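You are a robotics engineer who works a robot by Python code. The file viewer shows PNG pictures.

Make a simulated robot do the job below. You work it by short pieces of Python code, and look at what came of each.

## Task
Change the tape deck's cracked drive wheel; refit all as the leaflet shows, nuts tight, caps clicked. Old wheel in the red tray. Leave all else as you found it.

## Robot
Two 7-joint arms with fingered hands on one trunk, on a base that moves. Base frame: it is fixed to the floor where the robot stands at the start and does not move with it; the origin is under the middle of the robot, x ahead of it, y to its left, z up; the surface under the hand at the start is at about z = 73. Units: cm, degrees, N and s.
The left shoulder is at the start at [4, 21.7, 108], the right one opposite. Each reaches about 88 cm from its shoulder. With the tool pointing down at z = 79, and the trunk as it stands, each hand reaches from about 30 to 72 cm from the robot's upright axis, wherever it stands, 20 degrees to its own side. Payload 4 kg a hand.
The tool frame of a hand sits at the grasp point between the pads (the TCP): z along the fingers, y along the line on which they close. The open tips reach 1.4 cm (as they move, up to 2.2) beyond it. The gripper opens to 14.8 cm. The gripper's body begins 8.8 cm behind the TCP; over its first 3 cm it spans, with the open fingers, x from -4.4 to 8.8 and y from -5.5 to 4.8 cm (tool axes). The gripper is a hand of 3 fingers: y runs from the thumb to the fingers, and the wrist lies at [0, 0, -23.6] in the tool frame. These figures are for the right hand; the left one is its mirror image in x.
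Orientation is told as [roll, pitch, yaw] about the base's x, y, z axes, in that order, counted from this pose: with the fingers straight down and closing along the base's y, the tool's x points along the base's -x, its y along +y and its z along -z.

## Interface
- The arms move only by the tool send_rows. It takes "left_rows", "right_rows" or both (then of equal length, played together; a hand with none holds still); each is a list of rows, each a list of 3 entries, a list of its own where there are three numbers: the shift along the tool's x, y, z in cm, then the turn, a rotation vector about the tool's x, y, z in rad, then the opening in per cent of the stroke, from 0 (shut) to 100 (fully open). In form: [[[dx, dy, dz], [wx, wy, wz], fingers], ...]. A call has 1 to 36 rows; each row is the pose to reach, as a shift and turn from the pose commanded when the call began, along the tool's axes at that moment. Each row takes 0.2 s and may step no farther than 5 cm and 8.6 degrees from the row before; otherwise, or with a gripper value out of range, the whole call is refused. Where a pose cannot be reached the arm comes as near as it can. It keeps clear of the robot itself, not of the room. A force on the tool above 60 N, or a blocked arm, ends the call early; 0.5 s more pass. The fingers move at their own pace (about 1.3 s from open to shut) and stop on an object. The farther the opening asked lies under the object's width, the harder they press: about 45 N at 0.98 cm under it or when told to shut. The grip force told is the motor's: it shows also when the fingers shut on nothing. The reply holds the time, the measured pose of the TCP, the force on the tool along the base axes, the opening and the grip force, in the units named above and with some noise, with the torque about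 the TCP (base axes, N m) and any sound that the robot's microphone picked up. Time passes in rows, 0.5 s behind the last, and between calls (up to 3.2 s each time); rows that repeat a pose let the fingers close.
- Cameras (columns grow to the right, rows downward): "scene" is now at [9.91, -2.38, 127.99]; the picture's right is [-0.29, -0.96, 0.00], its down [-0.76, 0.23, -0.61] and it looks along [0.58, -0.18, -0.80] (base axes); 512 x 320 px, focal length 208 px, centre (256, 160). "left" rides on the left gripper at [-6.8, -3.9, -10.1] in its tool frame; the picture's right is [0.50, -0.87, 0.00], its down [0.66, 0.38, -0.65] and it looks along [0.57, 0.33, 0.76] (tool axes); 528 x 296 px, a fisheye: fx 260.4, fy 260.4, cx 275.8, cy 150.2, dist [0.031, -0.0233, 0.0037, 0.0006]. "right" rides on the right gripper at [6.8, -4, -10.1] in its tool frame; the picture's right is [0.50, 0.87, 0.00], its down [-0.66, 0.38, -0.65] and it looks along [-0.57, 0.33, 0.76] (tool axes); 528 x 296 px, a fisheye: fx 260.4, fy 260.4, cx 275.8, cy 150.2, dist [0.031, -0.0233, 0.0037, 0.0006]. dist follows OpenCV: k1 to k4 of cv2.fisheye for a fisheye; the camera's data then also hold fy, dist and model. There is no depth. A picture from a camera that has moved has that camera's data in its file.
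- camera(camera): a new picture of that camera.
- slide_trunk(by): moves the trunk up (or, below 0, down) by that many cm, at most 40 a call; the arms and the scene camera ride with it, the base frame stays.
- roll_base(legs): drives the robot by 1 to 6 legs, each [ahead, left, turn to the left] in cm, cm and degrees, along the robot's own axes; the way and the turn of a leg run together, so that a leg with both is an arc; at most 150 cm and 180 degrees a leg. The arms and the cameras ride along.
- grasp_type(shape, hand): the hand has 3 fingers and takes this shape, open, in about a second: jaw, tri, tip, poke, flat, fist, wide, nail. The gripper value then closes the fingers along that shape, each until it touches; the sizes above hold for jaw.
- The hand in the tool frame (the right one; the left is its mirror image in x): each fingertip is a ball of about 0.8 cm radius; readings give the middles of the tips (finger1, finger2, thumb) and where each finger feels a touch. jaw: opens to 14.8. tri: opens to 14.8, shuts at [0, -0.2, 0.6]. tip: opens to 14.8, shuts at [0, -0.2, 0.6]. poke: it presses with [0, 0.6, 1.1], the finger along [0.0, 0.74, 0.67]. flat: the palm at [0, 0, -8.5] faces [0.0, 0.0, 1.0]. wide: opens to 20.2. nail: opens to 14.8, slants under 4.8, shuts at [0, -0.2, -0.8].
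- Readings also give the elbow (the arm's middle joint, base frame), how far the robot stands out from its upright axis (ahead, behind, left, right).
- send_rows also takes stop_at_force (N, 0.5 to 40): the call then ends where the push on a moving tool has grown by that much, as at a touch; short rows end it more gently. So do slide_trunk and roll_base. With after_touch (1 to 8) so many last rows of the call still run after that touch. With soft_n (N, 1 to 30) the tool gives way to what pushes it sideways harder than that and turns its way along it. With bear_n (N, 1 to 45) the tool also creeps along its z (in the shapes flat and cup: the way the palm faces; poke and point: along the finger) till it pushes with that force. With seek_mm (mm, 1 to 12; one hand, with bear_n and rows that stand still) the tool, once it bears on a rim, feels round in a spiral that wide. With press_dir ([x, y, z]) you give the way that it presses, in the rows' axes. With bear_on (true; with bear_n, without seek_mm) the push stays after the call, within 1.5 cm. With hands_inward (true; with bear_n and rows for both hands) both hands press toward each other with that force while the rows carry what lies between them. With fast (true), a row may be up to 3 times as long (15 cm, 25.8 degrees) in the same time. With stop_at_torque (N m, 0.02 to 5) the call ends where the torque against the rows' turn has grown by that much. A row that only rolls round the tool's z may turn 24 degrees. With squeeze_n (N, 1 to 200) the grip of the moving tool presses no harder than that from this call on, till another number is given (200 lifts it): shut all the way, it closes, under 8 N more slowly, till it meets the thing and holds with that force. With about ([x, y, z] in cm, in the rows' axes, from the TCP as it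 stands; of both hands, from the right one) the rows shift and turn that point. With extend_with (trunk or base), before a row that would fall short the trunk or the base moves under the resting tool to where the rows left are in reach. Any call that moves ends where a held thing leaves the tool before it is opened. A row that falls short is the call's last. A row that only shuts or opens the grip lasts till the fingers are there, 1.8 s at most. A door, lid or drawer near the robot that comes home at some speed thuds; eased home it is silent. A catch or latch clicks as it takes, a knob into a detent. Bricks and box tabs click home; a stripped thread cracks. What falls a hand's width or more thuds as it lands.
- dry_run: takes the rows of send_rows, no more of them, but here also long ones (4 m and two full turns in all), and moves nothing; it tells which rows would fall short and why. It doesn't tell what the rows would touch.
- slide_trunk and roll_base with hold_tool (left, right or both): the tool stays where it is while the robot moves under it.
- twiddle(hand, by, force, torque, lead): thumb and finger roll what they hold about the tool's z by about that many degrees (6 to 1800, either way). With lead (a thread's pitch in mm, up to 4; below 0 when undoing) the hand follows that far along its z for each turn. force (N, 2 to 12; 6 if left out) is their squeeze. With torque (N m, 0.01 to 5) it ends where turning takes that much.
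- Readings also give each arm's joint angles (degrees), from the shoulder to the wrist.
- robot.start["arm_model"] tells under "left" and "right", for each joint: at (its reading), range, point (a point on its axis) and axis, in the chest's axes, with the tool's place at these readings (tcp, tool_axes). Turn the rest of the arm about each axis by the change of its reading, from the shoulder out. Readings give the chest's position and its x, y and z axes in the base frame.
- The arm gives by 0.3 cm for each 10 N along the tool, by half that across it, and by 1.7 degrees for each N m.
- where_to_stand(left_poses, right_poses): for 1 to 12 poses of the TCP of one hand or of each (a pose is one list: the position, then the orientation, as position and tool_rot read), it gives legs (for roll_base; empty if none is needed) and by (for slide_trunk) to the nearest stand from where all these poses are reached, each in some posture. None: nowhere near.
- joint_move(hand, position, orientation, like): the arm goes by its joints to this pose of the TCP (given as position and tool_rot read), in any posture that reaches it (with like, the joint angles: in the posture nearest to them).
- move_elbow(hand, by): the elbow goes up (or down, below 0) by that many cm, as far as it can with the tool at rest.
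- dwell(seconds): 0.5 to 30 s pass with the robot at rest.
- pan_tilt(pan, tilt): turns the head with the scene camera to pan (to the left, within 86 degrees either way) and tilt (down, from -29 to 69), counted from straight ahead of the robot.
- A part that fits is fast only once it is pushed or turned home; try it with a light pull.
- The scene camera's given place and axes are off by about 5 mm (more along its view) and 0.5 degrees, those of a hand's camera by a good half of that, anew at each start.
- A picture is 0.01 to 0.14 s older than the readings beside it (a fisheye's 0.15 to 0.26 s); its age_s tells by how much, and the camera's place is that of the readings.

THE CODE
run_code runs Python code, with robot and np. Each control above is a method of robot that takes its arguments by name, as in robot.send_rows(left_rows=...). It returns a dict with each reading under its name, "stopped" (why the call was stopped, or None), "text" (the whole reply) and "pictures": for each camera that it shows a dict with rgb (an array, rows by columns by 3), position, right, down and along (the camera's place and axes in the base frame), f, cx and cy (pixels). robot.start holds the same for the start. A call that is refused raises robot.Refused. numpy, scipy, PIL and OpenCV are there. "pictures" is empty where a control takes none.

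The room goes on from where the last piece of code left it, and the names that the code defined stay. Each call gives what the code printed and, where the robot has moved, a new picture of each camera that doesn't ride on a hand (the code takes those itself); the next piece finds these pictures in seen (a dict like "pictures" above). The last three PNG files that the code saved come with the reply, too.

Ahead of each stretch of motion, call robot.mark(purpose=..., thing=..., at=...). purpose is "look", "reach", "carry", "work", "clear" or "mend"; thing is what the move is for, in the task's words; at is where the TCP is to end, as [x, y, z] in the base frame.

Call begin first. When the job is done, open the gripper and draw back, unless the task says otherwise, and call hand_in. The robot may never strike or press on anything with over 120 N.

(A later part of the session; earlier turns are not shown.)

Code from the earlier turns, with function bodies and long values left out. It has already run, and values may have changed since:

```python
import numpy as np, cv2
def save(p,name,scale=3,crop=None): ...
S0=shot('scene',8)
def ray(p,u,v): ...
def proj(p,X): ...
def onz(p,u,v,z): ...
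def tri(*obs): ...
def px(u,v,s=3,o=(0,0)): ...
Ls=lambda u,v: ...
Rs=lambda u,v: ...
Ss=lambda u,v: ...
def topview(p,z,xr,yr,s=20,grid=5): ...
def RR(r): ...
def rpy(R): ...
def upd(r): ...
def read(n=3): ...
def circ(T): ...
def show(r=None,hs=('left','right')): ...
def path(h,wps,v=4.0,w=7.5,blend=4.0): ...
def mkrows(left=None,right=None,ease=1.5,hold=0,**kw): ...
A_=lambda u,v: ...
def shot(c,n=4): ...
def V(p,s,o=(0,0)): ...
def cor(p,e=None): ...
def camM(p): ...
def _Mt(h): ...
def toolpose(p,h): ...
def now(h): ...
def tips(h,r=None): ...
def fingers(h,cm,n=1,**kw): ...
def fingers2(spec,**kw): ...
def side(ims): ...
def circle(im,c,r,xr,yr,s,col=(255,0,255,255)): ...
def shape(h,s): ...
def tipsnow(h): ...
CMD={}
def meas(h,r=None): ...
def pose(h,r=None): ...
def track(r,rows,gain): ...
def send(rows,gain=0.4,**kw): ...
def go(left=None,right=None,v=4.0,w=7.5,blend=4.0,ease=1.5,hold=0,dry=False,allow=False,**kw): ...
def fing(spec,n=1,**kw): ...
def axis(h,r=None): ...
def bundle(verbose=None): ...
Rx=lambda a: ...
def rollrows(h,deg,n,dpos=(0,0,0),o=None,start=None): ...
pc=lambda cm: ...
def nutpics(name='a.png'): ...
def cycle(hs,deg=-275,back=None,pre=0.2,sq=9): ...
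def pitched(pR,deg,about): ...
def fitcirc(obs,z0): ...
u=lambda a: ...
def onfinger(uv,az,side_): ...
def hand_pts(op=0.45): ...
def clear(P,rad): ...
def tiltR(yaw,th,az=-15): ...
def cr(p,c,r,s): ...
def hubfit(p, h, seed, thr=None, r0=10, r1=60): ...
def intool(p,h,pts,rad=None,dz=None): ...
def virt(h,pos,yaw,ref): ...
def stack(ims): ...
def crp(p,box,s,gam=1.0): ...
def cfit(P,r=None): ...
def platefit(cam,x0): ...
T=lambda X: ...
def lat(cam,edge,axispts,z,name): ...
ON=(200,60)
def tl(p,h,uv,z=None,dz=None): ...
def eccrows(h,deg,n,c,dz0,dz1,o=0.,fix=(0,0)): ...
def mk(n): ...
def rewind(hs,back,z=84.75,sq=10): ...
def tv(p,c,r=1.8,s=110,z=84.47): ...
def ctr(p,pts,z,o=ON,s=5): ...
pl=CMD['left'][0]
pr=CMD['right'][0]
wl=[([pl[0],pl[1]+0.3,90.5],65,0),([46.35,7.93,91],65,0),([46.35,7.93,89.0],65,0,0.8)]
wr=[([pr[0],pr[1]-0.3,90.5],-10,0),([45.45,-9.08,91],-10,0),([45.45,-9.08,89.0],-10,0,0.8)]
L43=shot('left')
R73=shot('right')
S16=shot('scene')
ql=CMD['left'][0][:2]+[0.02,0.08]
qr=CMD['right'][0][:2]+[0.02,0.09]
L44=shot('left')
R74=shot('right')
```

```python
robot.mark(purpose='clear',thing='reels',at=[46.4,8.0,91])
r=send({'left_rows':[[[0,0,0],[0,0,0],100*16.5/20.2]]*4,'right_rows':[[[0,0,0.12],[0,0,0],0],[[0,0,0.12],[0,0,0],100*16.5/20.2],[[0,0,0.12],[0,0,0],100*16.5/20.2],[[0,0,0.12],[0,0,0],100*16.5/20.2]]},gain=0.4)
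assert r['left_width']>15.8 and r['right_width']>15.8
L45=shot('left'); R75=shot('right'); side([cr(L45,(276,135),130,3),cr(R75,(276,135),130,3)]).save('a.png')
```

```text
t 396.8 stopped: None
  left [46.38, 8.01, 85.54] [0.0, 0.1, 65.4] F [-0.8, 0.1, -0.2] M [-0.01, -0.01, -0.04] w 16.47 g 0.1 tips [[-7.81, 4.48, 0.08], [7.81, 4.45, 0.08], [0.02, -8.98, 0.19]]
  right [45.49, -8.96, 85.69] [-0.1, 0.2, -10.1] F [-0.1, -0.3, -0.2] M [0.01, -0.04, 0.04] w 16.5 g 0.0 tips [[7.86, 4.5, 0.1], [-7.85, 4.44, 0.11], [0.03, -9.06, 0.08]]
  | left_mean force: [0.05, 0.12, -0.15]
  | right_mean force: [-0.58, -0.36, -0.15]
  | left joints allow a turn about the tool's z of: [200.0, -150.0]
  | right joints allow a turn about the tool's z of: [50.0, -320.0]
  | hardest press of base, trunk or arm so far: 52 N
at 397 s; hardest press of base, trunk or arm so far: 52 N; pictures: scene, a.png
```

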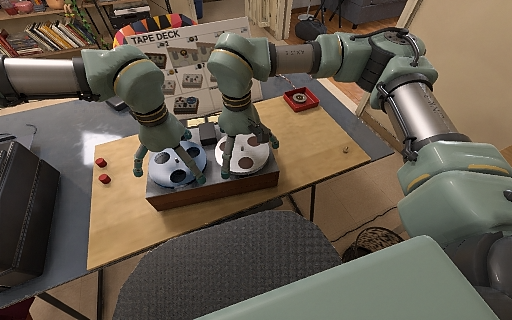

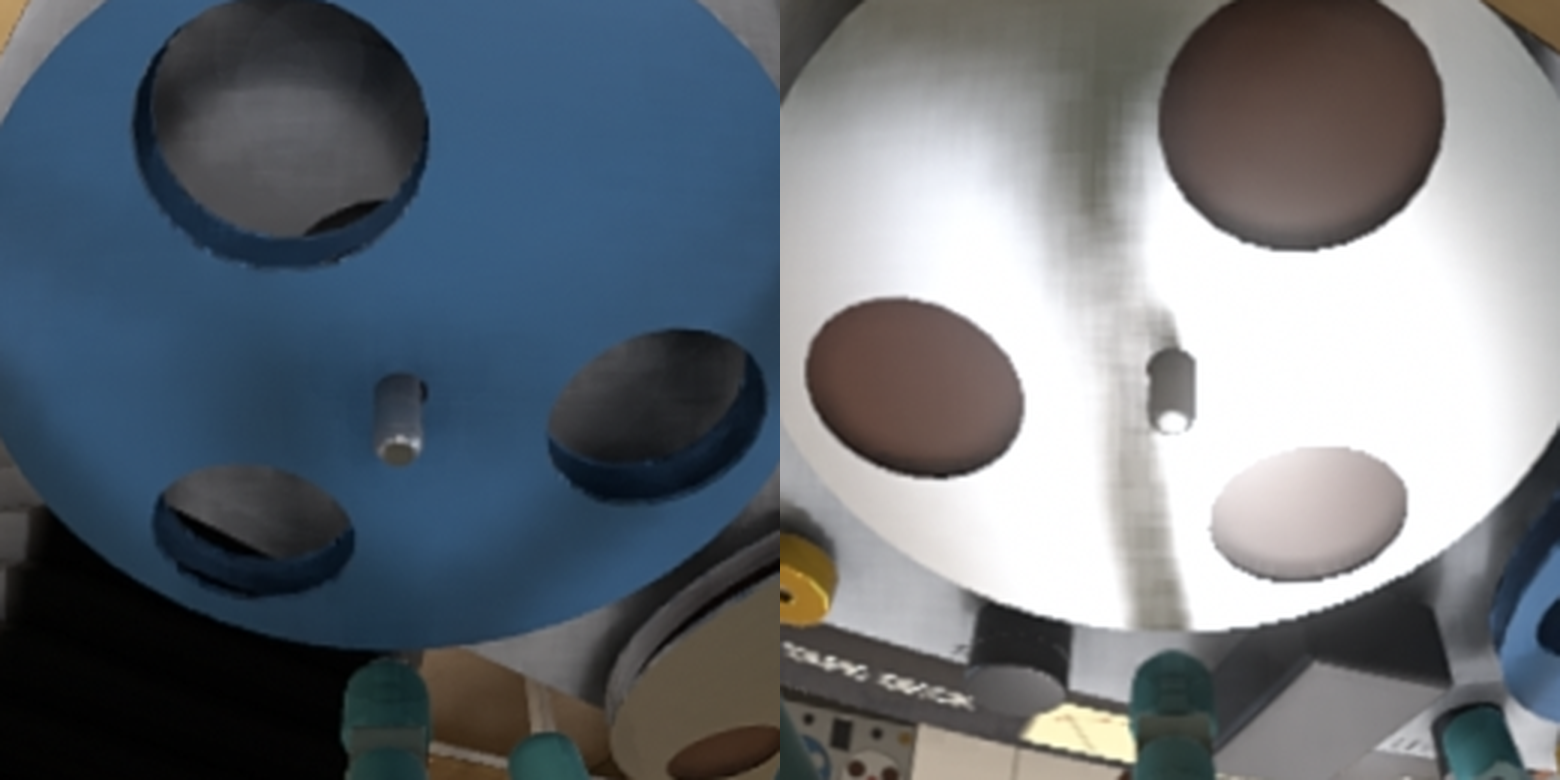

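```python
robot.mark(purpose='reach',thing='red cap',at=[55.0,31.5,75.9])
pl=CMD['left'][0]; pr=CMD['right'][0]
r=go(left=[([pl[0],pl[1],91],65,16.5,2.0),([52,24,91.5],65,14.8),([55.0,31.0,89],65,14.8)],
     right=[([pr[0],pr[1],91],-10,16.5,2.0),([43,-35,97],45,16.5)],v=3.4,blend=3)
shape('left','tip')
r=go(left=[([55.0,31.5,84],65,5),([55.0,31.5,79.3],65,4.0,1.5)],v=2.0,blend=2)
L46=shot('left'); save(L46,'a.png',5,(200,60,360,200)); R76=shot('right'); save(R76,'b.png',3)
```

```text
t 400.0 stopped: None
  left [54.92, 30.98, 89.07] [0.2, -0.4, 64.8] F [-0.3, 0.0, -0.2] M [0.01, 0.02, 0.02] w 14.66 g 0.0 tips [[-7.27, 4.13, 0.66], [7.09, 4.15, 0.6], [0.03, -8.31, 0.54]]
  right [43.04, -34.94, 96.8] [-0.2, -0.3, 45.4] F [-0.2, -0.1, 0.3] M [0.02, 0.0, 0.02] w 16.5 g 0.0 tips [[7.86, 4.5, 0.1], [-7.85, 4.44, 0.11], [0.03, -9.06, 0.08]]
  | left joints allow a turn about the tool's z of: [150.0, -190.0]
  | right joints allow a turn about the tool's z of: [150.0, -220.0]
  | hardest press of base, trunk or arm so far: 52 N
t 400.9 stopped: None
  left [54.88, 30.97, 89.08] [0.1, -0.4, 64.8] F [0.5, 0.9, -1.1] M [-0.03, -0.03, 0.01] w 14.61 g 0.0 tips [[-7.27, 4.13, 0.66], [7.09, 4.15, 0.6], [0.03, -8.31, 0.54]]
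  | hardest press of base, trunk or arm so far: 52 N
t 403.5 stopped: None
  left [55.09, 31.46, 79.51] [0.1, -0.4, 64.8] F [-0.1, -0.2, 1.2] M [0.01, 0.04, 0.02] w 4.13 g 0.1 tips [[-2.32, 1.38, 0.48], [2.25, 1.2, 0.52], [-0.01, -2.82, 0.59]]
  | left joints allow a turn about the tool's z of: [160.0, -190.0]
  | hardest press of base, trunk or arm so far: 52 N
at 404 s; hardest press of base, trunk or arm so far: 52 N; pictures: scene, a.png, b.png
```

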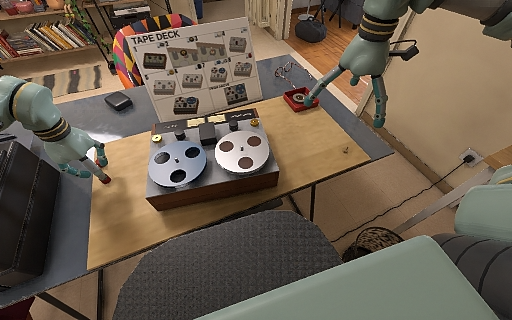

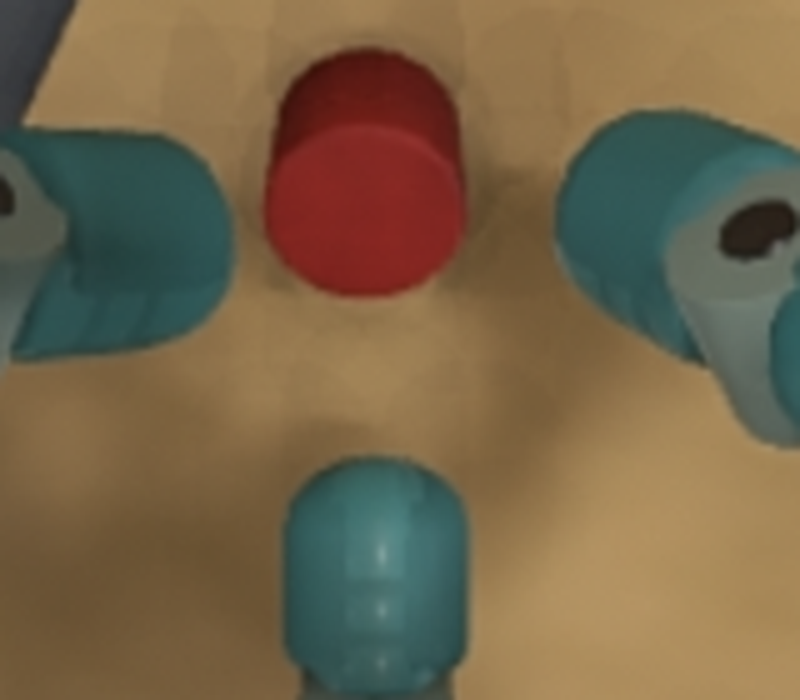

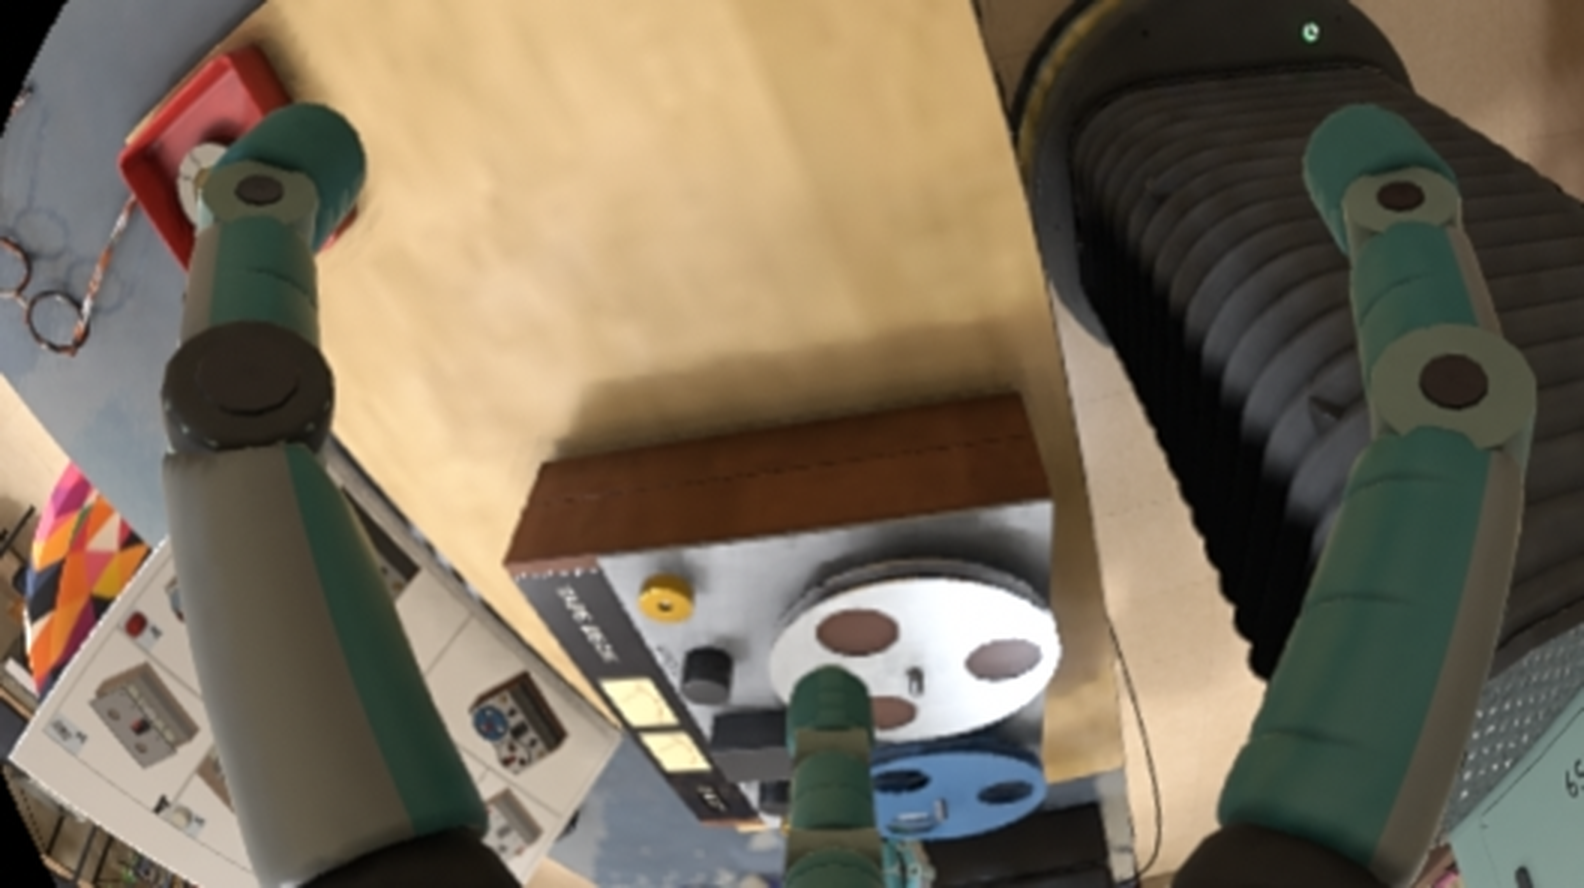

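```python
k=ctr(L46,[(265,207),(366,125),(467,207),(366,297),(295,270),(437,270)],76.35); print(k.round(2))
t=np.r_[0.6*k[:2]+0.4*np.array([55.0,31.5]),76.0]
r=go(left=[(t+[0,0,2],65,3.8),(t,65,3.6)],v=0.9,stop_at_force=3)
r=fing({'left':0},n=1,squeeze_n=7)
axis('left'); L47=shot('left'); save(L47,'a.png',5,(200,60,360,200))
```

```text
[55.13 31.61  1.15]
t 405.5 stopped: None
  left [55.14, 31.49, 76.22] [0.1, -0.4, 64.8] F [-0.7, -0.9, 0.9] M [-0.01, -0.02, -0.02] w 3.6 g 0.0 tips [[-2.3, 1.21, 0.55], [2.27, 1.28, 0.56], [-0.02, -2.6, 0.63]]
  | left joints allow a turn about the tool's z of: [160.0, -190.0]
  | hardest press of base, trunk or arm so far: 52 N
t 406.7 stopped: None
  left [55.11, 31.53, 76.17] [0.1, -0.4, 64.8] F [0.1, -0.9, -0.2] M [0.03, -0.04, -0.02] w 2.0 g 7.1 tips [[-1.69, 0.93, 0.58], [1.5, 0.83, 0.57], [0.03, -1.63, 0.58]]
  | left_mean force: [0.14, -0.05, 0.41]
  | left_touch: [[-1.1, 0.62, 0.59], [1.01, 0.58, 0.59], [0.03, -1.22, 0.55]]
  | right_mean force: [-0.34, 0.0, -0.11]
  | left joints allow a turn about the tool's z of: [160.0, -190.0]
  | hardest press of base, trunk or arm so far: 52 N
left TCP [55.16 31.54 76.16] [ 0.1 -0.4 64.8] centre in tool [-0.12  0.13] dia 1.93 axis [55.09 31.71 75.59]
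at 407 s; hardest press of base, trunk or arm so far: 52 N; pictures: scene, a.png
```

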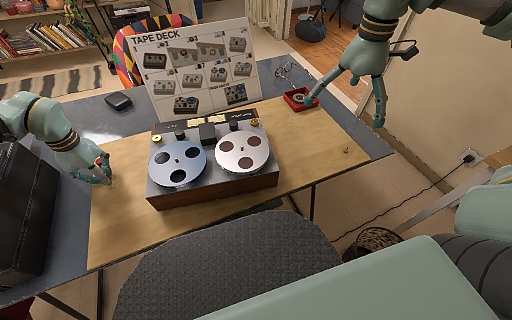

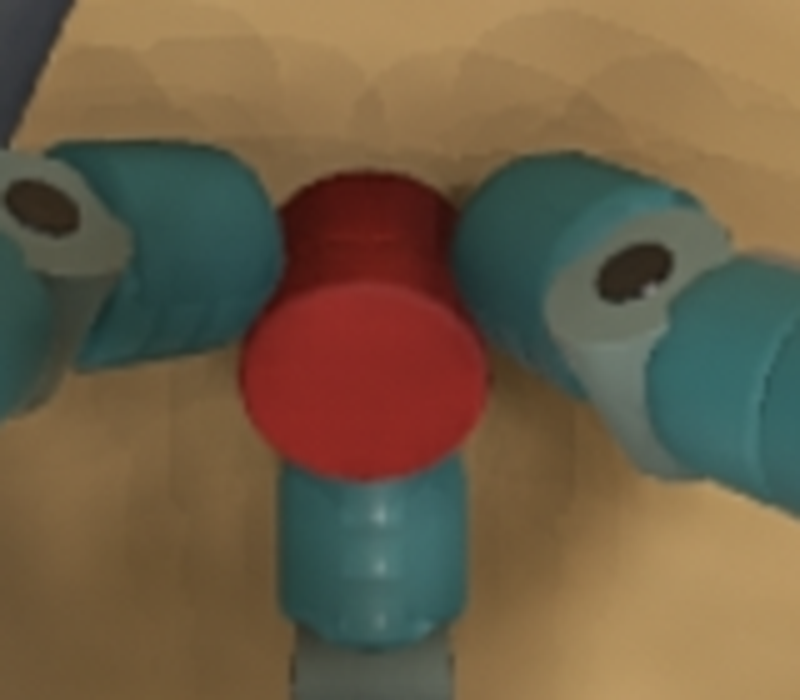

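```python
robot.mark(purpose='carry',thing='red cap',at=[46.5,7.7,87.4])
p=CMD['left'][0]
r=go(left=[([p[0],p[1],80],65,0,1.5),([54.5,29,92],65,0),([46.5,7.7,92.8],65,0),([46.5,7.7,91.4],65,0,0.8)],v=3.2,blend=3,hold=2)
axis('left'); L48=shot('left'); save(L48,'a.png',5,(200,60,360,200))
```

```text
t 411.4 stopped: None
  left [46.35, 7.7, 91.47] [0.0, 0.1, 64.8] F [0.5, 0.3, 0.5] M [0.01, 0.03, 0.0] w 1.94 g 6.9 tips [[-1.69, 0.93, 0.58], [1.5, 0.83, 0.57], [0.03, -1.63, 0.58]]
  | left_mean force: [-0.26, -0.16, -0.02]
  | left_touch: [[-1.13, 0.61, 0.6], [0.99, 0.45, 0.55], [0.07, -1.21, 0.58]]
  | right_mean force: [0.1, 0.11, 0.11]
  | left joints allow a turn about the tool's z of: [190.0, -150.0]
  | hardest press of base, trunk or arm so far: 52 N
left TCP [46.43  7.75 91.46] [ 0.1  0.  64.8] centre in tool [-0.12  0.13] dia 1.93 axis [46.36  7.91 90.88]
at 411 s; hardest press of base, trunk or arm so far: 52 N; pictures: scene, a.png
```

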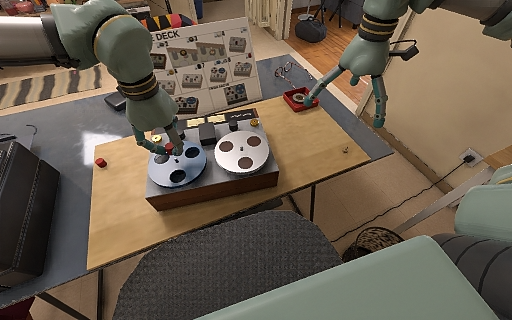

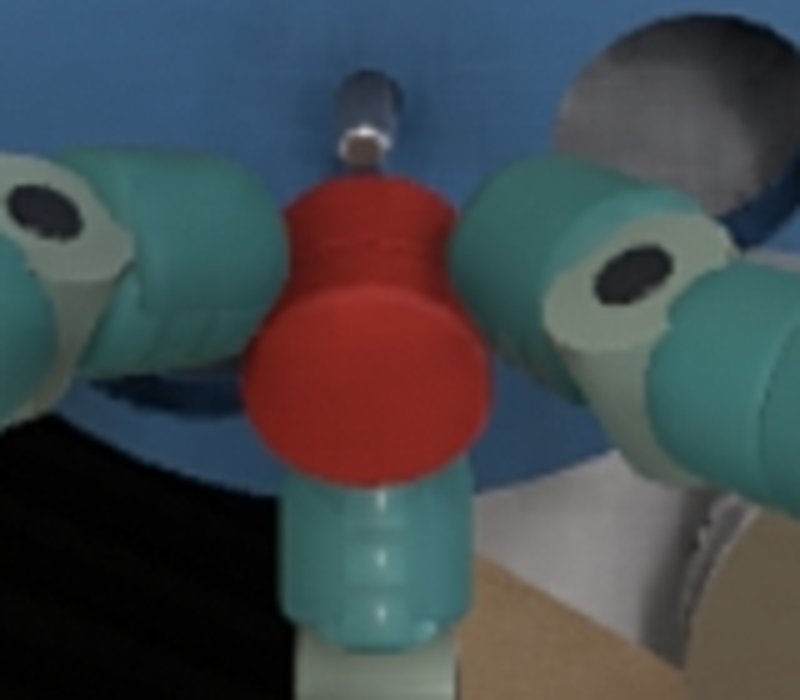

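```python
print('spindle',tl(L48,'left',px(363,151,5,ON),z=86.88),tl(L48,'left',px(367,103,5,ON),z=85.45))
e_=[px(u_,v_,5,ON) for u_,v_ in [(244,385),(368,288),(493,385),(368,488),(282,458),(455,458),(290,310),(447,310)]]
for rad in (1.15,1.17,1.19): print(rad,intool(L48,'left',e_,rad=rad))
for dz in (-0.3,-0.2,-0.1): print(intool(L48,'left',e_,dz=dz))
b_=[px(u_,v_,5,ON) for u_,v_ in [(288,213),(325,185),(370,175),(415,184),(452,212)]]
print(intool(L48,'left',b_,dz=1.9)); print(CMD['left'][0])
```

```text
spindle (array([-0.11,  0.11,  4.57]), array([46.45,  7.96, 86.88])) (array([-0.08,  0.09,  6.  ]), array([46.45,  7.92, 85.45]))
1.15 (array([-0.203, -0.077, -0.506]), np.float64(0.009))
1.17 (array([-0.093, -0.011, -0.343]), np.float64(0.009))
1.19 (array([ 0.017,  0.056, -0.18 ]), np.float64(0.009))
(array([-0.064,  0.007,  1.175]), np.float64(0.009))
(array([0.004, 0.048, 1.187]), np.float64(0.009))
(array([0.071, 0.088, 1.2  ]), np.float64(0.009))
(array([-0.114, -0.029,  1.048]), np.float64(0.002))
[46.47079442  7.72076751 91.42340676]
at 411 s; hardest press of base, trunk or arm so far: 52 N; pictures: none, as the robot has not moved
```

```python
robot.mark(purpose='work',thing='red cap',at=[46.47,7.73,87.3])
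q=CMD['left'][0][:2]+[-0.01,0.02]
r=go(left=[(np.r_[q,89.4],65,0,0.45),(np.r_[q,87.35],65,0)],v=0.2,ease=0,blend=0.2,stop_at_force=3.5)
axis('left'); L49=shot('left'); save(L49,'a.png',5,(200,60,360,200))
```

```text
t 414.9 stopped: stopped in row 15 (left hand): the force on the tool changed by as much as was asked; the commanded pose now lies on the row's line, as far along as the tool got
  left [46.5, 7.8, 87.75] [0.1, 0.2, 64.8] F [-1.4, -0.6, 1.3] M [0.0, 0.06, 0.02] w 1.9 g 7.3 tips [[-1.54, 0.9, 0.42], [1.49, 0.93, 0.64], [0.03, -1.63, 0.58]]
  | left_touch: [[-1.16, 0.58, 0.51], [1.19, 0.54, 0.61], [-0.02, -1.14, 0.43]]
  | left joints allow a turn about the tool's z of: [190.0, -180.0]
  | hardest press of base, trunk or arm so far: 52 N
  | stopped in row 15 (left hand): the force on the tool changed by as much as was asked; the commanded pose now lies on the row's line, as far along as the tool got
left TCP [46.48  7.78 87.81] [ 0.1  0.2 64.8] centre in tool [-0.02  0.09] dia 1.85 axis [46.4   7.83 87.26]
at 415 s; hardest press of base, trunk or arm so far: 52 N; pictures: scene, a.png
```

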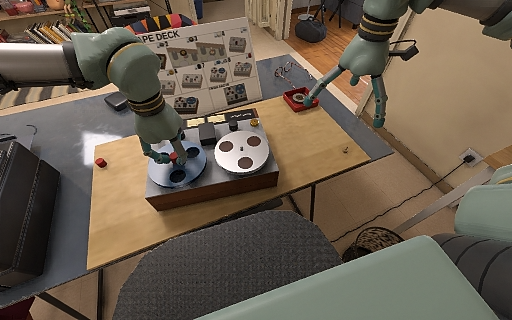

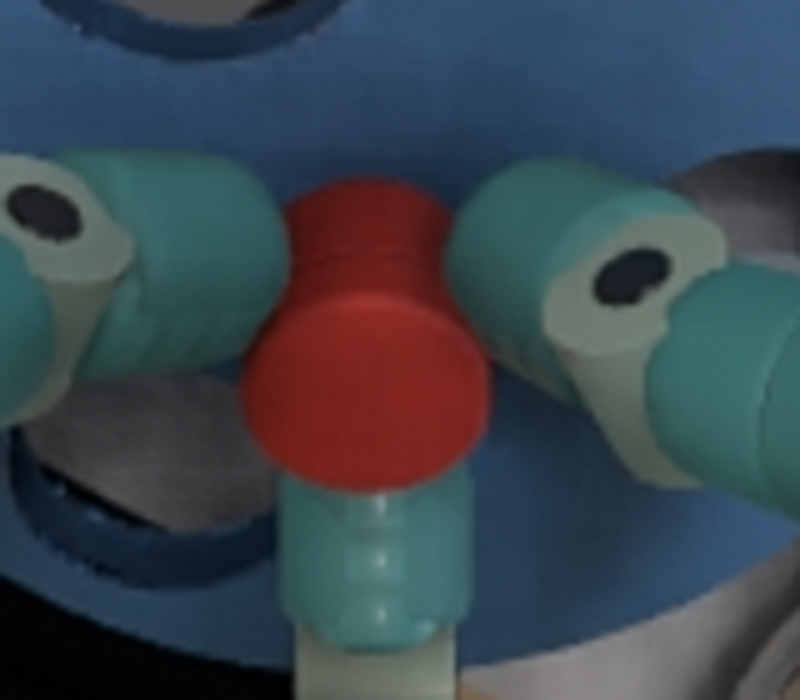

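```python
rows=[[[0,0,0],[0,0,0],0]]+[[[0,0,0.11*i],[0,0,0],0] for i in range(1,8)]+[[[0,0,0.77],[0,0,0],0]]*2
r=send({'left_rows':rows},gain=0,squeeze_n=16)
axis('left'); L50=shot('left'); save(L50,'a.png',5,(200,60,360,200))
```

```text
t 417.0 stopped: None
  left [46.41, 7.79, 87.57] [0.0, 0.2, 64.8] F [-3.0, 0.8, 7.4] M [0.03, 0.05, 0.01] w 1.9 g 15.9 tips [[-1.52, 0.84, 0.47], [1.41, 0.87, 0.62], [0.02, -1.56, 0.52]]
  | left_mean force: [-3.0, 0.65, 7.38]
  | left_touch: [[-1.12, 0.57, 0.59], [1.18, 0.55, 0.44], [0.03, -1.02, 0.4]]
  | right_mean force: [-0.27, -0.04, -0.09]
  | left joints allow a turn about the tool's z of: [190.0, -180.0]
  | hardest press of base, trunk or arm so far: 52 N
left TCP [46.44  7.78 87.63] [ 0.1  0.1 64.8] centre in tool [-0.05  0.09] dia 1.7 axis [46.38  7.86 87.1 ]
at 417 s; hardest press of base, trunk or arm so far: 52 N; pictures: scene, a.png
```

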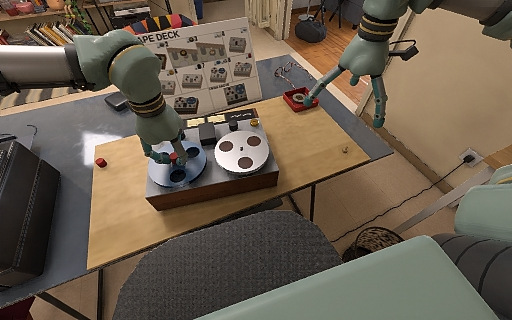

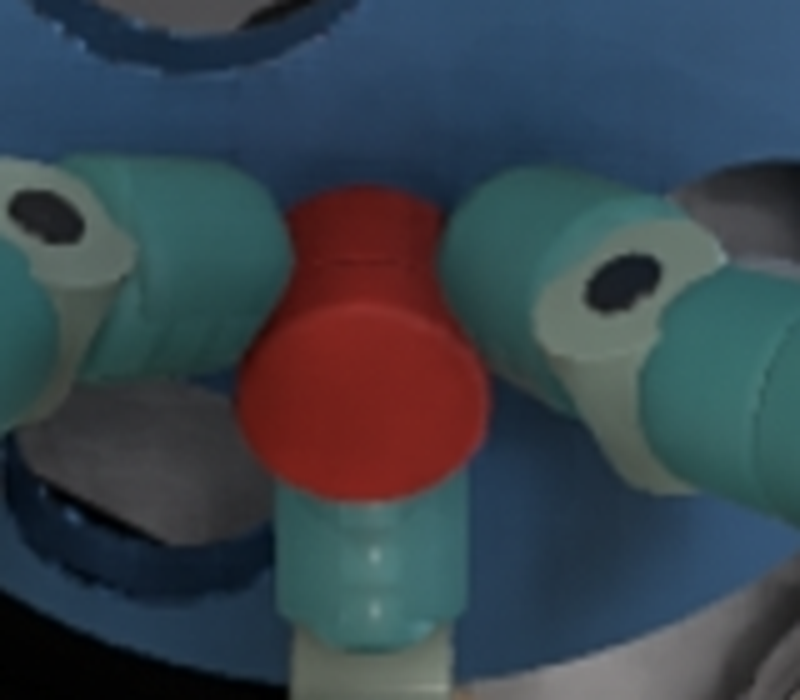

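```python
f=CMD['left'][1].inv().apply([-0.05,0.01,0])
rows=[[[f[0],f[1],0],[0,0,0],0]]+[[[f[0],f[1],0.1*i],[0,0,0],0] for i in range(1,6)]+[[[f[0],f[1],0.5],[0,0,0],0]]*2
r=send({'left_rows':rows},gain=0,squeeze_n=24)
axis('left'); L51=shot('left'); save(L51,'a.png',5,(200,60,360,200))
```

```text
t 418.6 stopped: None
  left [46.44, 7.71, 87.1] [0.0, 0.2, 64.8] F [-2.3, 0.3, 7.2] M [0.03, 0.02, -0.01] w 2.0 g 23.8 tips [[-1.39, 0.87, 0.38], [1.45, 0.8, 0.52], [0.0, -1.5, 0.55]]
  | left_mean force: [-2.32, 0.26, 7.54]
  | left_touch: [[-1.11, 0.68, 0.38], [1.1, 0.53, 0.48], [0.03, -1.03, 0.39]]
  | right_mean force: [0.16, 0.28, -0.19]
  | left joints allow a turn about the tool's z of: [200.0, -180.0]
  | heard: snap
  | hardest press of base, trunk or arm so far: 52 N
left TCP [46.51  7.74 87.12] [ 0.   0.2 64.8] centre in tool [0.01 0.1 ] dia 1.6 axis [46.41  7.77 86.64]
at 419 s; hardest press of base, trunk or arm so far: 52 N; pictures: scene, a.png
```

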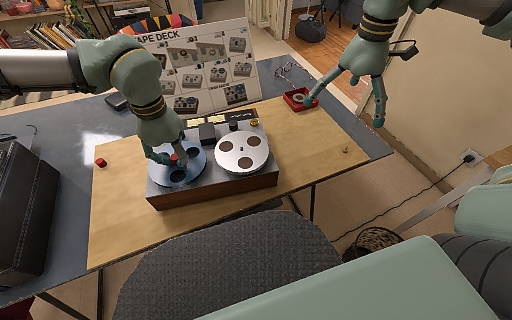

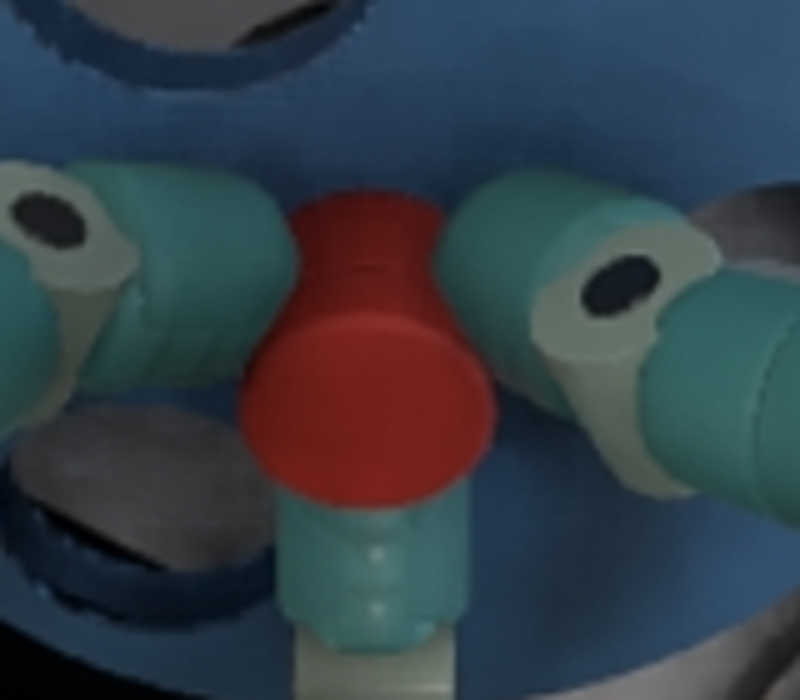

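```python
robot.mark(purpose='clear',thing='red cap',at=[46.45,7.75,90.5])
r=send({'left_rows':[[[0,0,-0.3],[0,0,0],0],[[0,0,-0.3],[0,0,0],pc(3.7)]]},gain=0.4)
assert r['left_width']>3.2
L52=shot('left'); save(L52,'b.png',5,(200,60,360,200))
robot.mark(purpose='reach',thing='second red cap',at=[62.16,33.4,76.05])
p=CMD['left'][0]
r=go(left=[([p[0],p[1],91],65,3.7,1.8),([60.5,30,90.5],65,4.0),([62.16,33.4,85],65,4.0),([62.16,33.4,79.4],65,4.0,1.8)],v=3.4,blend=3)
L53=shot('left'); save(L53,'a.png',5,(200,60,360,200))
```

```text
t 420.2 stopped: None
  left [46.53, 7.74, 86.98] [0.0, 0.1, 64.8] F [0.0, 0.2, 0.1] M [-0.04, -0.02, -0.01] w 3.59 g 0.1 tips [[-2.32, 1.41, 0.68], [2.24, 1.22, 0.62], [0.03, -2.56, 0.65]]
  | left joints allow a turn about the tool's z of: [190.0, -180.0]
  | hardest press of base, trunk or arm so far: 52 N
t 424.9 stopped: None
  left [62.09, 33.54, 79.65] [-0.3, 0.0, 65.3] F [0.6, 0.3, 0.7] M [0.0, 0.02, 0.0] w 3.84 g 0.2 tips [[-2.34, 1.29, 0.56], [2.39, 1.35, 0.66], [0.05, -2.89, 0.57]]
  | left joints allow a turn about the tool's z of: [140.0, -200.0]
  | hardest press of base, trunk or arm so far: 52 N
at 425 s; hardest press of base, trunk or arm so far: 52 N; pictures: scene, b.png, a.png
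```

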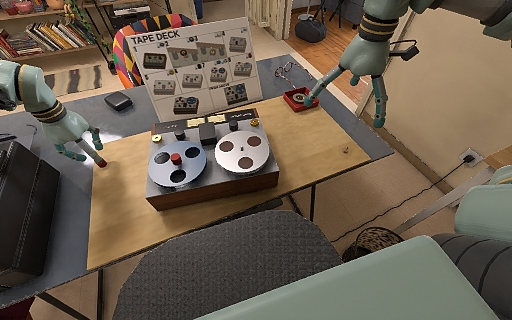

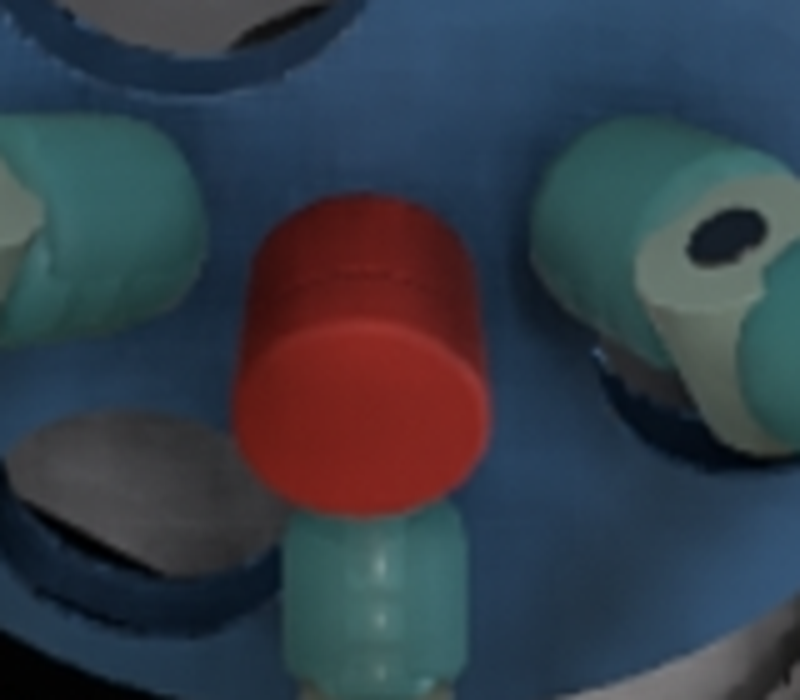

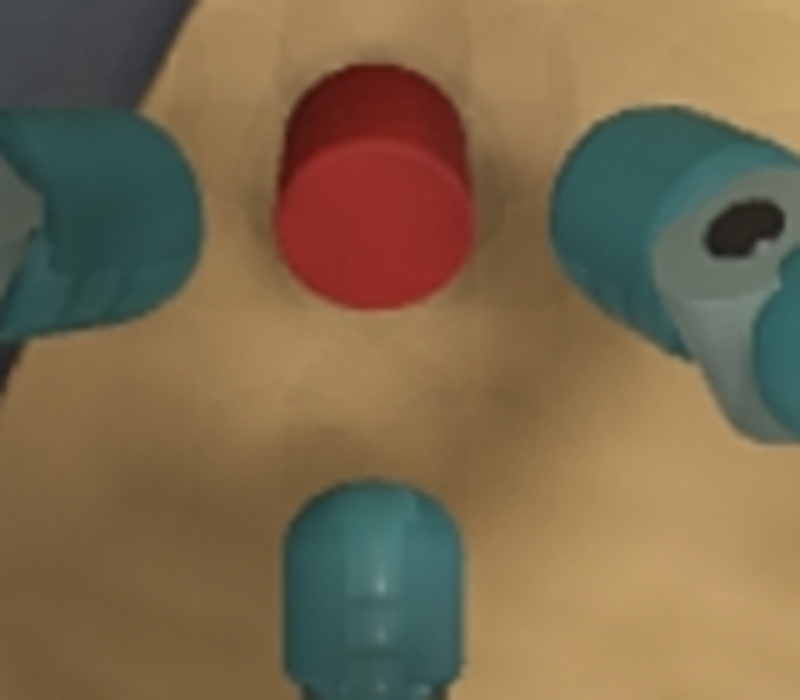

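```python
k=ctr(L53,[(275,222),(376,139),(476,222),(376,310),(305,284),(447,284)],76.45); print(k.round(2))
t=np.r_[0.6*k[:2]+0.4*np.array([62.16,33.4]),76.1]
r=go(left=[(t+[0,0,2],65,3.8),(t,65,3.6)],v=0.9,stop_at_force=3)
r=fing({'left':0},n=1,squeeze_n=7)
X,c=axis('left'); L54=shot('left'); save(L54,'b.png',5,(200,60,360,200))
assert 1.7<r['left_width']<2.4
off=RR(65).apply([c[0],c[1],0])[:2]*0.7; q=np.array([45.35,-9.16])-off; print(q)
robot.mark(purpose='carry',thing='second red cap',at=[round(q[0],2),round(q[1],2),87.3])
p=CMD['left'][0]
r=go(left=[([p[0],p[1],80],65,0,1.5),([61,30,92.5],65,0),([q[0],q[1],93],65,0),([q[0],q[1],91.4],65,0,0.8)],v=3.5,blend=3,hold=2)
axis('left'); L55=shot('left'); save(L55,'a.png',5,(200,60,360,200))
```

```text
[62.18 33.4   1.16]
t 427.0 stopped: None
  left [62.25, 33.55, 76.24] [-0.3, 0.0, 65.3] F [-0.8, -0.3, -0.6] M [0.01, -0.01, 0.02] w 3.58 g 0.1 tips [[-2.28, 1.26, 0.69], [2.28, 1.26, 0.57], [0.03, -2.63, 0.67]]
  | left joints allow a turn about the tool's z of: [140.0, -200.0]
  | hardest press of base, trunk or arm so far: 52 N
t 428.2 stopped: None
  left [62.22, 33.57, 76.23] [-0.3, 0.0, 65.4] F [0.0, -1.0, 0.2] M [-0.01, 0.0, -0.01] w 1.83 g 5.2 tips [[-1.51, 0.93, 0.58], [1.72, 1.0, 0.59], [0.0, -1.61, 0.59]]
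  | left_mean force: [0.15, 0.02, 0.13]
  | left_touch: [[-1.0, 0.55, 0.54], [1.19, 0.73, 0.66], [0.05, -1.06, 0.68]]
  | right_mean force: [0.02, 0.02, 0.04]
  | left joints allow a turn about the tool's z of: [140.0, -200.0]
  | hardest press of base, trunk or arm so far: 52 N
left TCP [62.25 33.55 76.27] [-0.3  0.  65.3] centre in tool [0.12 0.18] dia 1.99 axis [62.04 33.51 75.68]
[45.50114164 -9.13626316]
t 434.0 stopped: None
  left [45.41, -9.07, 91.36] [0.0, -0.1, 64.9] F [0.0, -0.4, 0.0] M [-0.02, 0.01, -0.01] w 1.89 g 7.0 tips [[-1.51, 0.93, 0.58], [1.63, 1.02, 0.51], [0.01, -1.53, 0.53]]
  | left_mean force: [-0.07, 0.06, -0.26]
  | left_touch: [[-1.05, 0.65, 0.59], [1.21, 0.69, 0.59], [-0.01, -1.04, 0.71]]
  | right_mean force: [0.0, -0.11, 0.09]
  | left joints allow a turn about the tool's z of: [200.0, -170.0]
  | hardest press of base, trunk or arm so far: 52 N
left TCP [45.45 -9.08 91.33] [ 0.  -0.1 64.9] centre in tool [0.08 0.21] dia 1.89 axis [45.22 -9.06 90.79]
at 434 s; hardest press of base, trunk or arm so far: 52 N; pictures: scene, b.png, a.png
```

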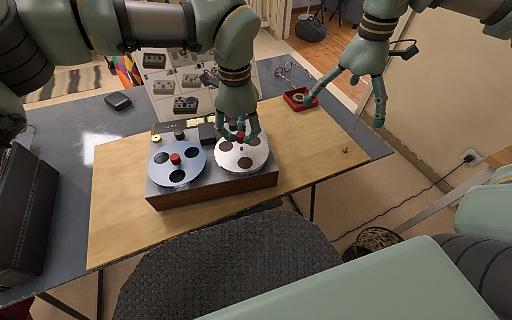

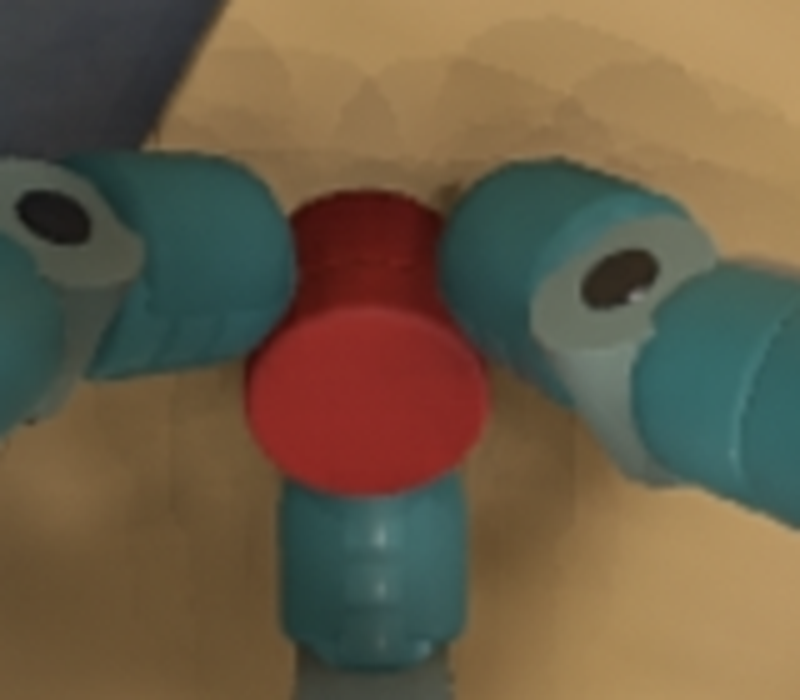

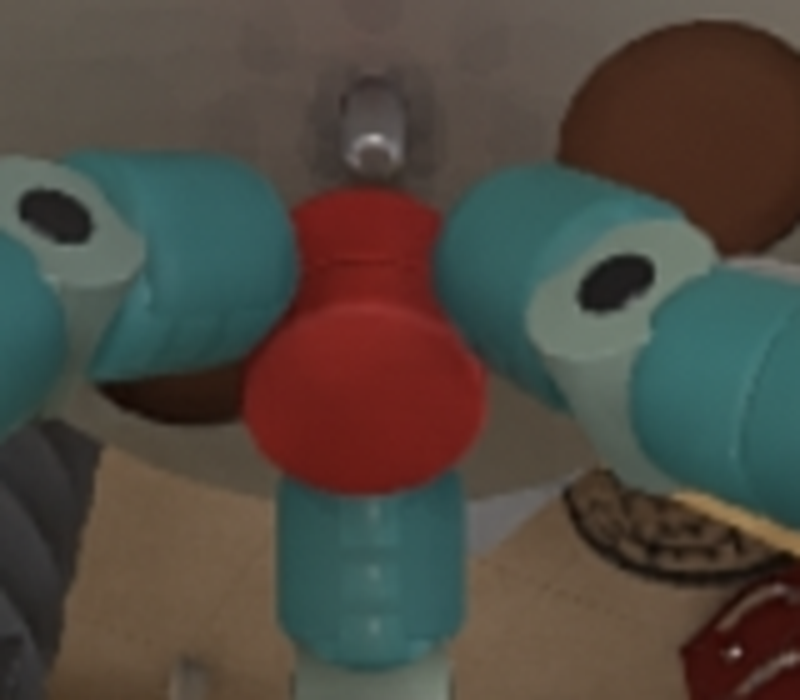

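```python
s1=tl(L55,'left',px(374,158,5,ON),z=86.88); s2=tl(L55,'left',px(373,108,5,ON),z=85.45); print(s1,s2)
e_=[px(u_,v_,5,ON) for u_,v_ in [(245,398),(366,303),(487,398),(366,496),(282,468),(450,468),(290,325),(443,325)]]
for rad in (1.17,1.19): print(rad,intool(L55,'left',e_,rad=rad))
for dz in (-0.3,-0.2,-0.1): print(intool(L55,'left',e_,dz=dz))
b_=[px(u_,v_,5,ON) for u_,v_ in [(297,215),(330,195),(368,188),(410,195),(443,213)]]
print(intool(L55,'left',b_,dz=1.9)); print(CMD['left'][0])
```

```text
(array([-0.03,  0.  ,  4.42]), array([45.49, -9.06, 86.88])) (array([-0.03,  0.02,  5.85]), array([45.48, -9.04, 85.45]))
1.17 (array([ 0.15 ,  0.161, -0.149]), np.float64(0.009))
1.19 (array([0.264, 0.231, 0.017]), np.float64(0.009))
(array([0.046, 0.098, 1.152]), np.float64(0.009))
(array([0.115, 0.14 , 1.164]), np.float64(0.009))
(array([0.184, 0.182, 1.176]), np.float64(0.009))
(array([0.059, 0.067, 1.094]), np.float64(0.002))
[45.479524   -9.11482667 91.37270109]
at 434 s; hardest press of base, trunk or arm so far: 52 N; pictures: none, as the robot has not moved
```

```python
robot.mark(purpose='work',thing='second red cap',at=[45.63,-9.08,87.3])
q=CMD['left'][0][:2]+[0.15,0.04]
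r=go(left=[(np.r_[q,89.4],65,0,0.45),(np.r_[q,87.45],65,0)],v=0.2,ease=0,blend=0.2,stop_at_force=3.5)
axis('left'); L56=shot('left'); save(L56,'a.png',5,(200,60,360,200))
```

```text
t 437.3 stopped: stopped in row 14 (left hand): the force on the tool changed by as much as was asked; the commanded pose now lies on the row's line, as far along as the tool got
  left [45.48, -9.08, 88.2] [0.1, -0.1, 64.9] F [-1.5, -0.5, 0.4] M [-0.03, 0.01, -0.03] w 1.9 g 6.9 tips [[-1.51, 0.93, 0.58], [1.63, 1.02, 0.51], [0.01, -1.53, 0.53]]
  | left_touch: [[-0.98, 0.59, 0.6], [1.24, 0.8, 0.54], [0.01, -1.02, 0.69]]
  | left joints allow a turn about the tool's z of: [200.0, -170.0]
  | hardest press of base, trunk or arm so far: 52 N
  | stopped in row 14 (left hand): the force on the tool changed by as much as was asked; the commanded pose now lies on the row's line, as far along as the tool got
left TCP [45.57 -9.1  88.14] [ 0.1  0.  64.9] centre in tool [0.08 0.21] dia 1.89 axis [45.34 -9.09 87.6 ]
at 437 s; hardest press of base, trunk or arm so far: 52 N; pictures: scene, a.png
```

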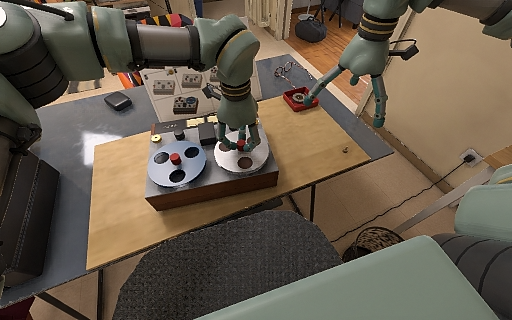

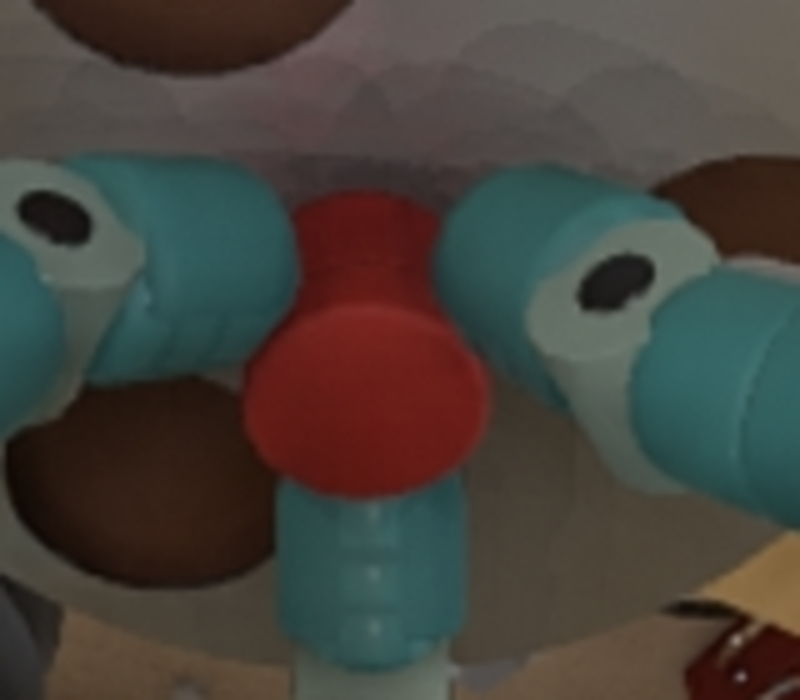

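```python
f=CMD['left'][1].inv().apply([-0.04,0.0,0])
rows=[[[f[0],f[1],0.11*i],[0,0,0],0] for i in range(1,12)]+[[[f[0],f[1],1.21],[0,0,0],0]]*2
r=send({'left_rows':rows},gain=0,squeeze_n=20,stop_at_force=14)
axis('left'); L57=shot('left'); save(L57,'a.png',5,(200,60,360,200))
```

```text
t 440.1 stopped: None
  left [45.48, -9.08, 87.43] [-0.2, 0.0, 64.9] F [0.1, -0.1, 10.9] M [0.0, 0.05, 0.04] w 1.87 g 20.0 tips [[-1.46, 0.88, 0.46], [1.65, 1.03, 0.46], [-0.02, -1.41, 0.55]]
  | left_mean force: [0.45, 0.06, 9.84]
  | left_touch: [[-0.97, 0.62, 0.54], [1.12, 0.8, 0.54], [0.0, -1.03, 0.62]]
  | right_mean force: [0.15, 0.14, -0.46]
  | left joints allow a turn about the tool's z of: [200.0, -140.0]
  | heard: snap
  | hardest press of base, trunk or arm so far: 52 N
left TCP [45.55 -9.1  87.43] [-0.2 -0.  64.9] centre in tool [0.13 0.28] dia 1.79 axis [45.24 -9.1  86.94]
at 440 s; hardest press of base, trunk or arm so far: 52 N; pictures: scene, a.png
```

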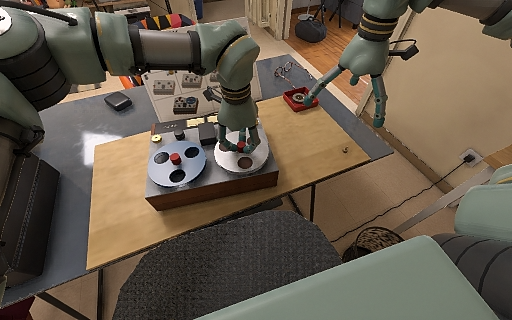

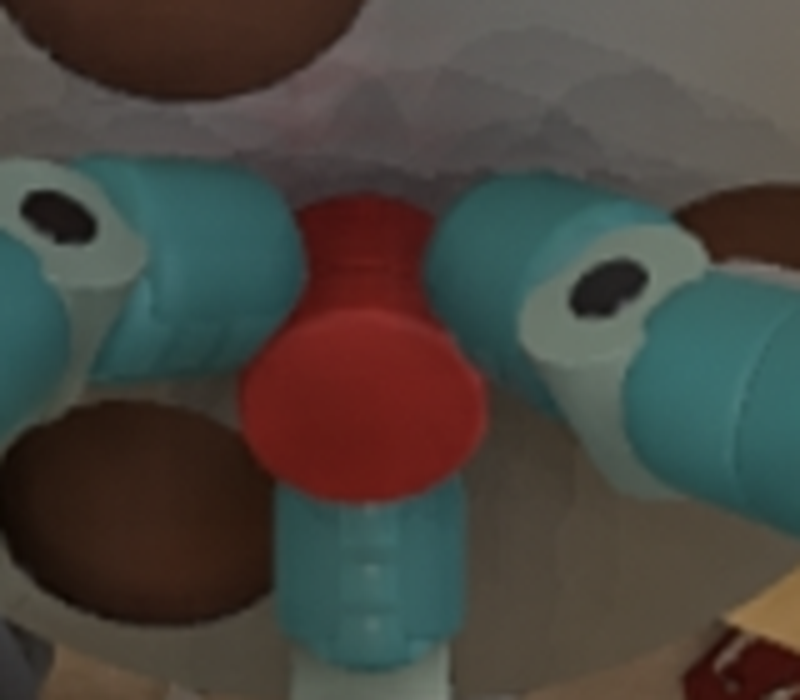

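```python
robot.mark(purpose='clear',thing='second red cap',at=[44,28,100])
r=send({'left_rows':[[[0,0,-0.35],[0,0,0],0],[[0,0,-0.35],[0,0,0],pc(3.8)]]},gain=0.4)
assert r['left_width']>3.2
L58=shot('left')
p=CMD['left'][0]
r=go(left=[([p[0],p[1],93],65,3.8,1.8),([45,5,98],65,9),([44,28,100],65,14.8)],v=3.5,blend=3)
S20=shot('scene'); L59=shot('left'); R80=shot('right')
side([crp(S0,(125,95,295,215),5),crp(S20,(125,95,295,215),5)]).save('a.png')
side([crp(S0,(0,0,512,320),2).resize((800,500)),crp(S20,(0,0,512,320),2).resize((800,500))]).save('b.png')
side([crp(L52,(200,60,360,200),3),crp(L58,(200,60,360,200),3),crp(R80,(200,170,360,296),4)]).save('c.png')
```

```text
t 441.8 stopped: None
  left [45.47, -9.05, 87.22] [0.0, 0.0, 65.0] F [-0.4, 0.2, -1.0] M [-0.01, 0.01, 0.01] w 3.9 g 0.2 tips [[-2.29, 1.22, 0.6], [2.4, 1.35, 0.54], [-0.05, -2.7, 0.57]]
  | left joints allow a turn about the tool's z of: [200.0, -140.0]
  | hardest press of base, trunk or arm so far: 52 N
t 445.5 stopped: None
  left [43.84, 28.1, 99.97] [-0.1, 0.1, 64.9] F [-0.2, -0.2, 1.0] M [-0.02, -0.02, 0.01] w 14.81 g 0.1 tips [[-7.03, 4.06, 0.62], [7.11, 4.05, 0.58], [-0.02, -8.18, 0.65]]
  | left joints allow a turn about the tool's z of: [160.0, -180.0]
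  | hardest press of base, trunk or arm so far: 52 N
at 446 s; hardest press of base, trunk or arm so far: 52 N; pictures: scene, a.png, b.png, c.png
```

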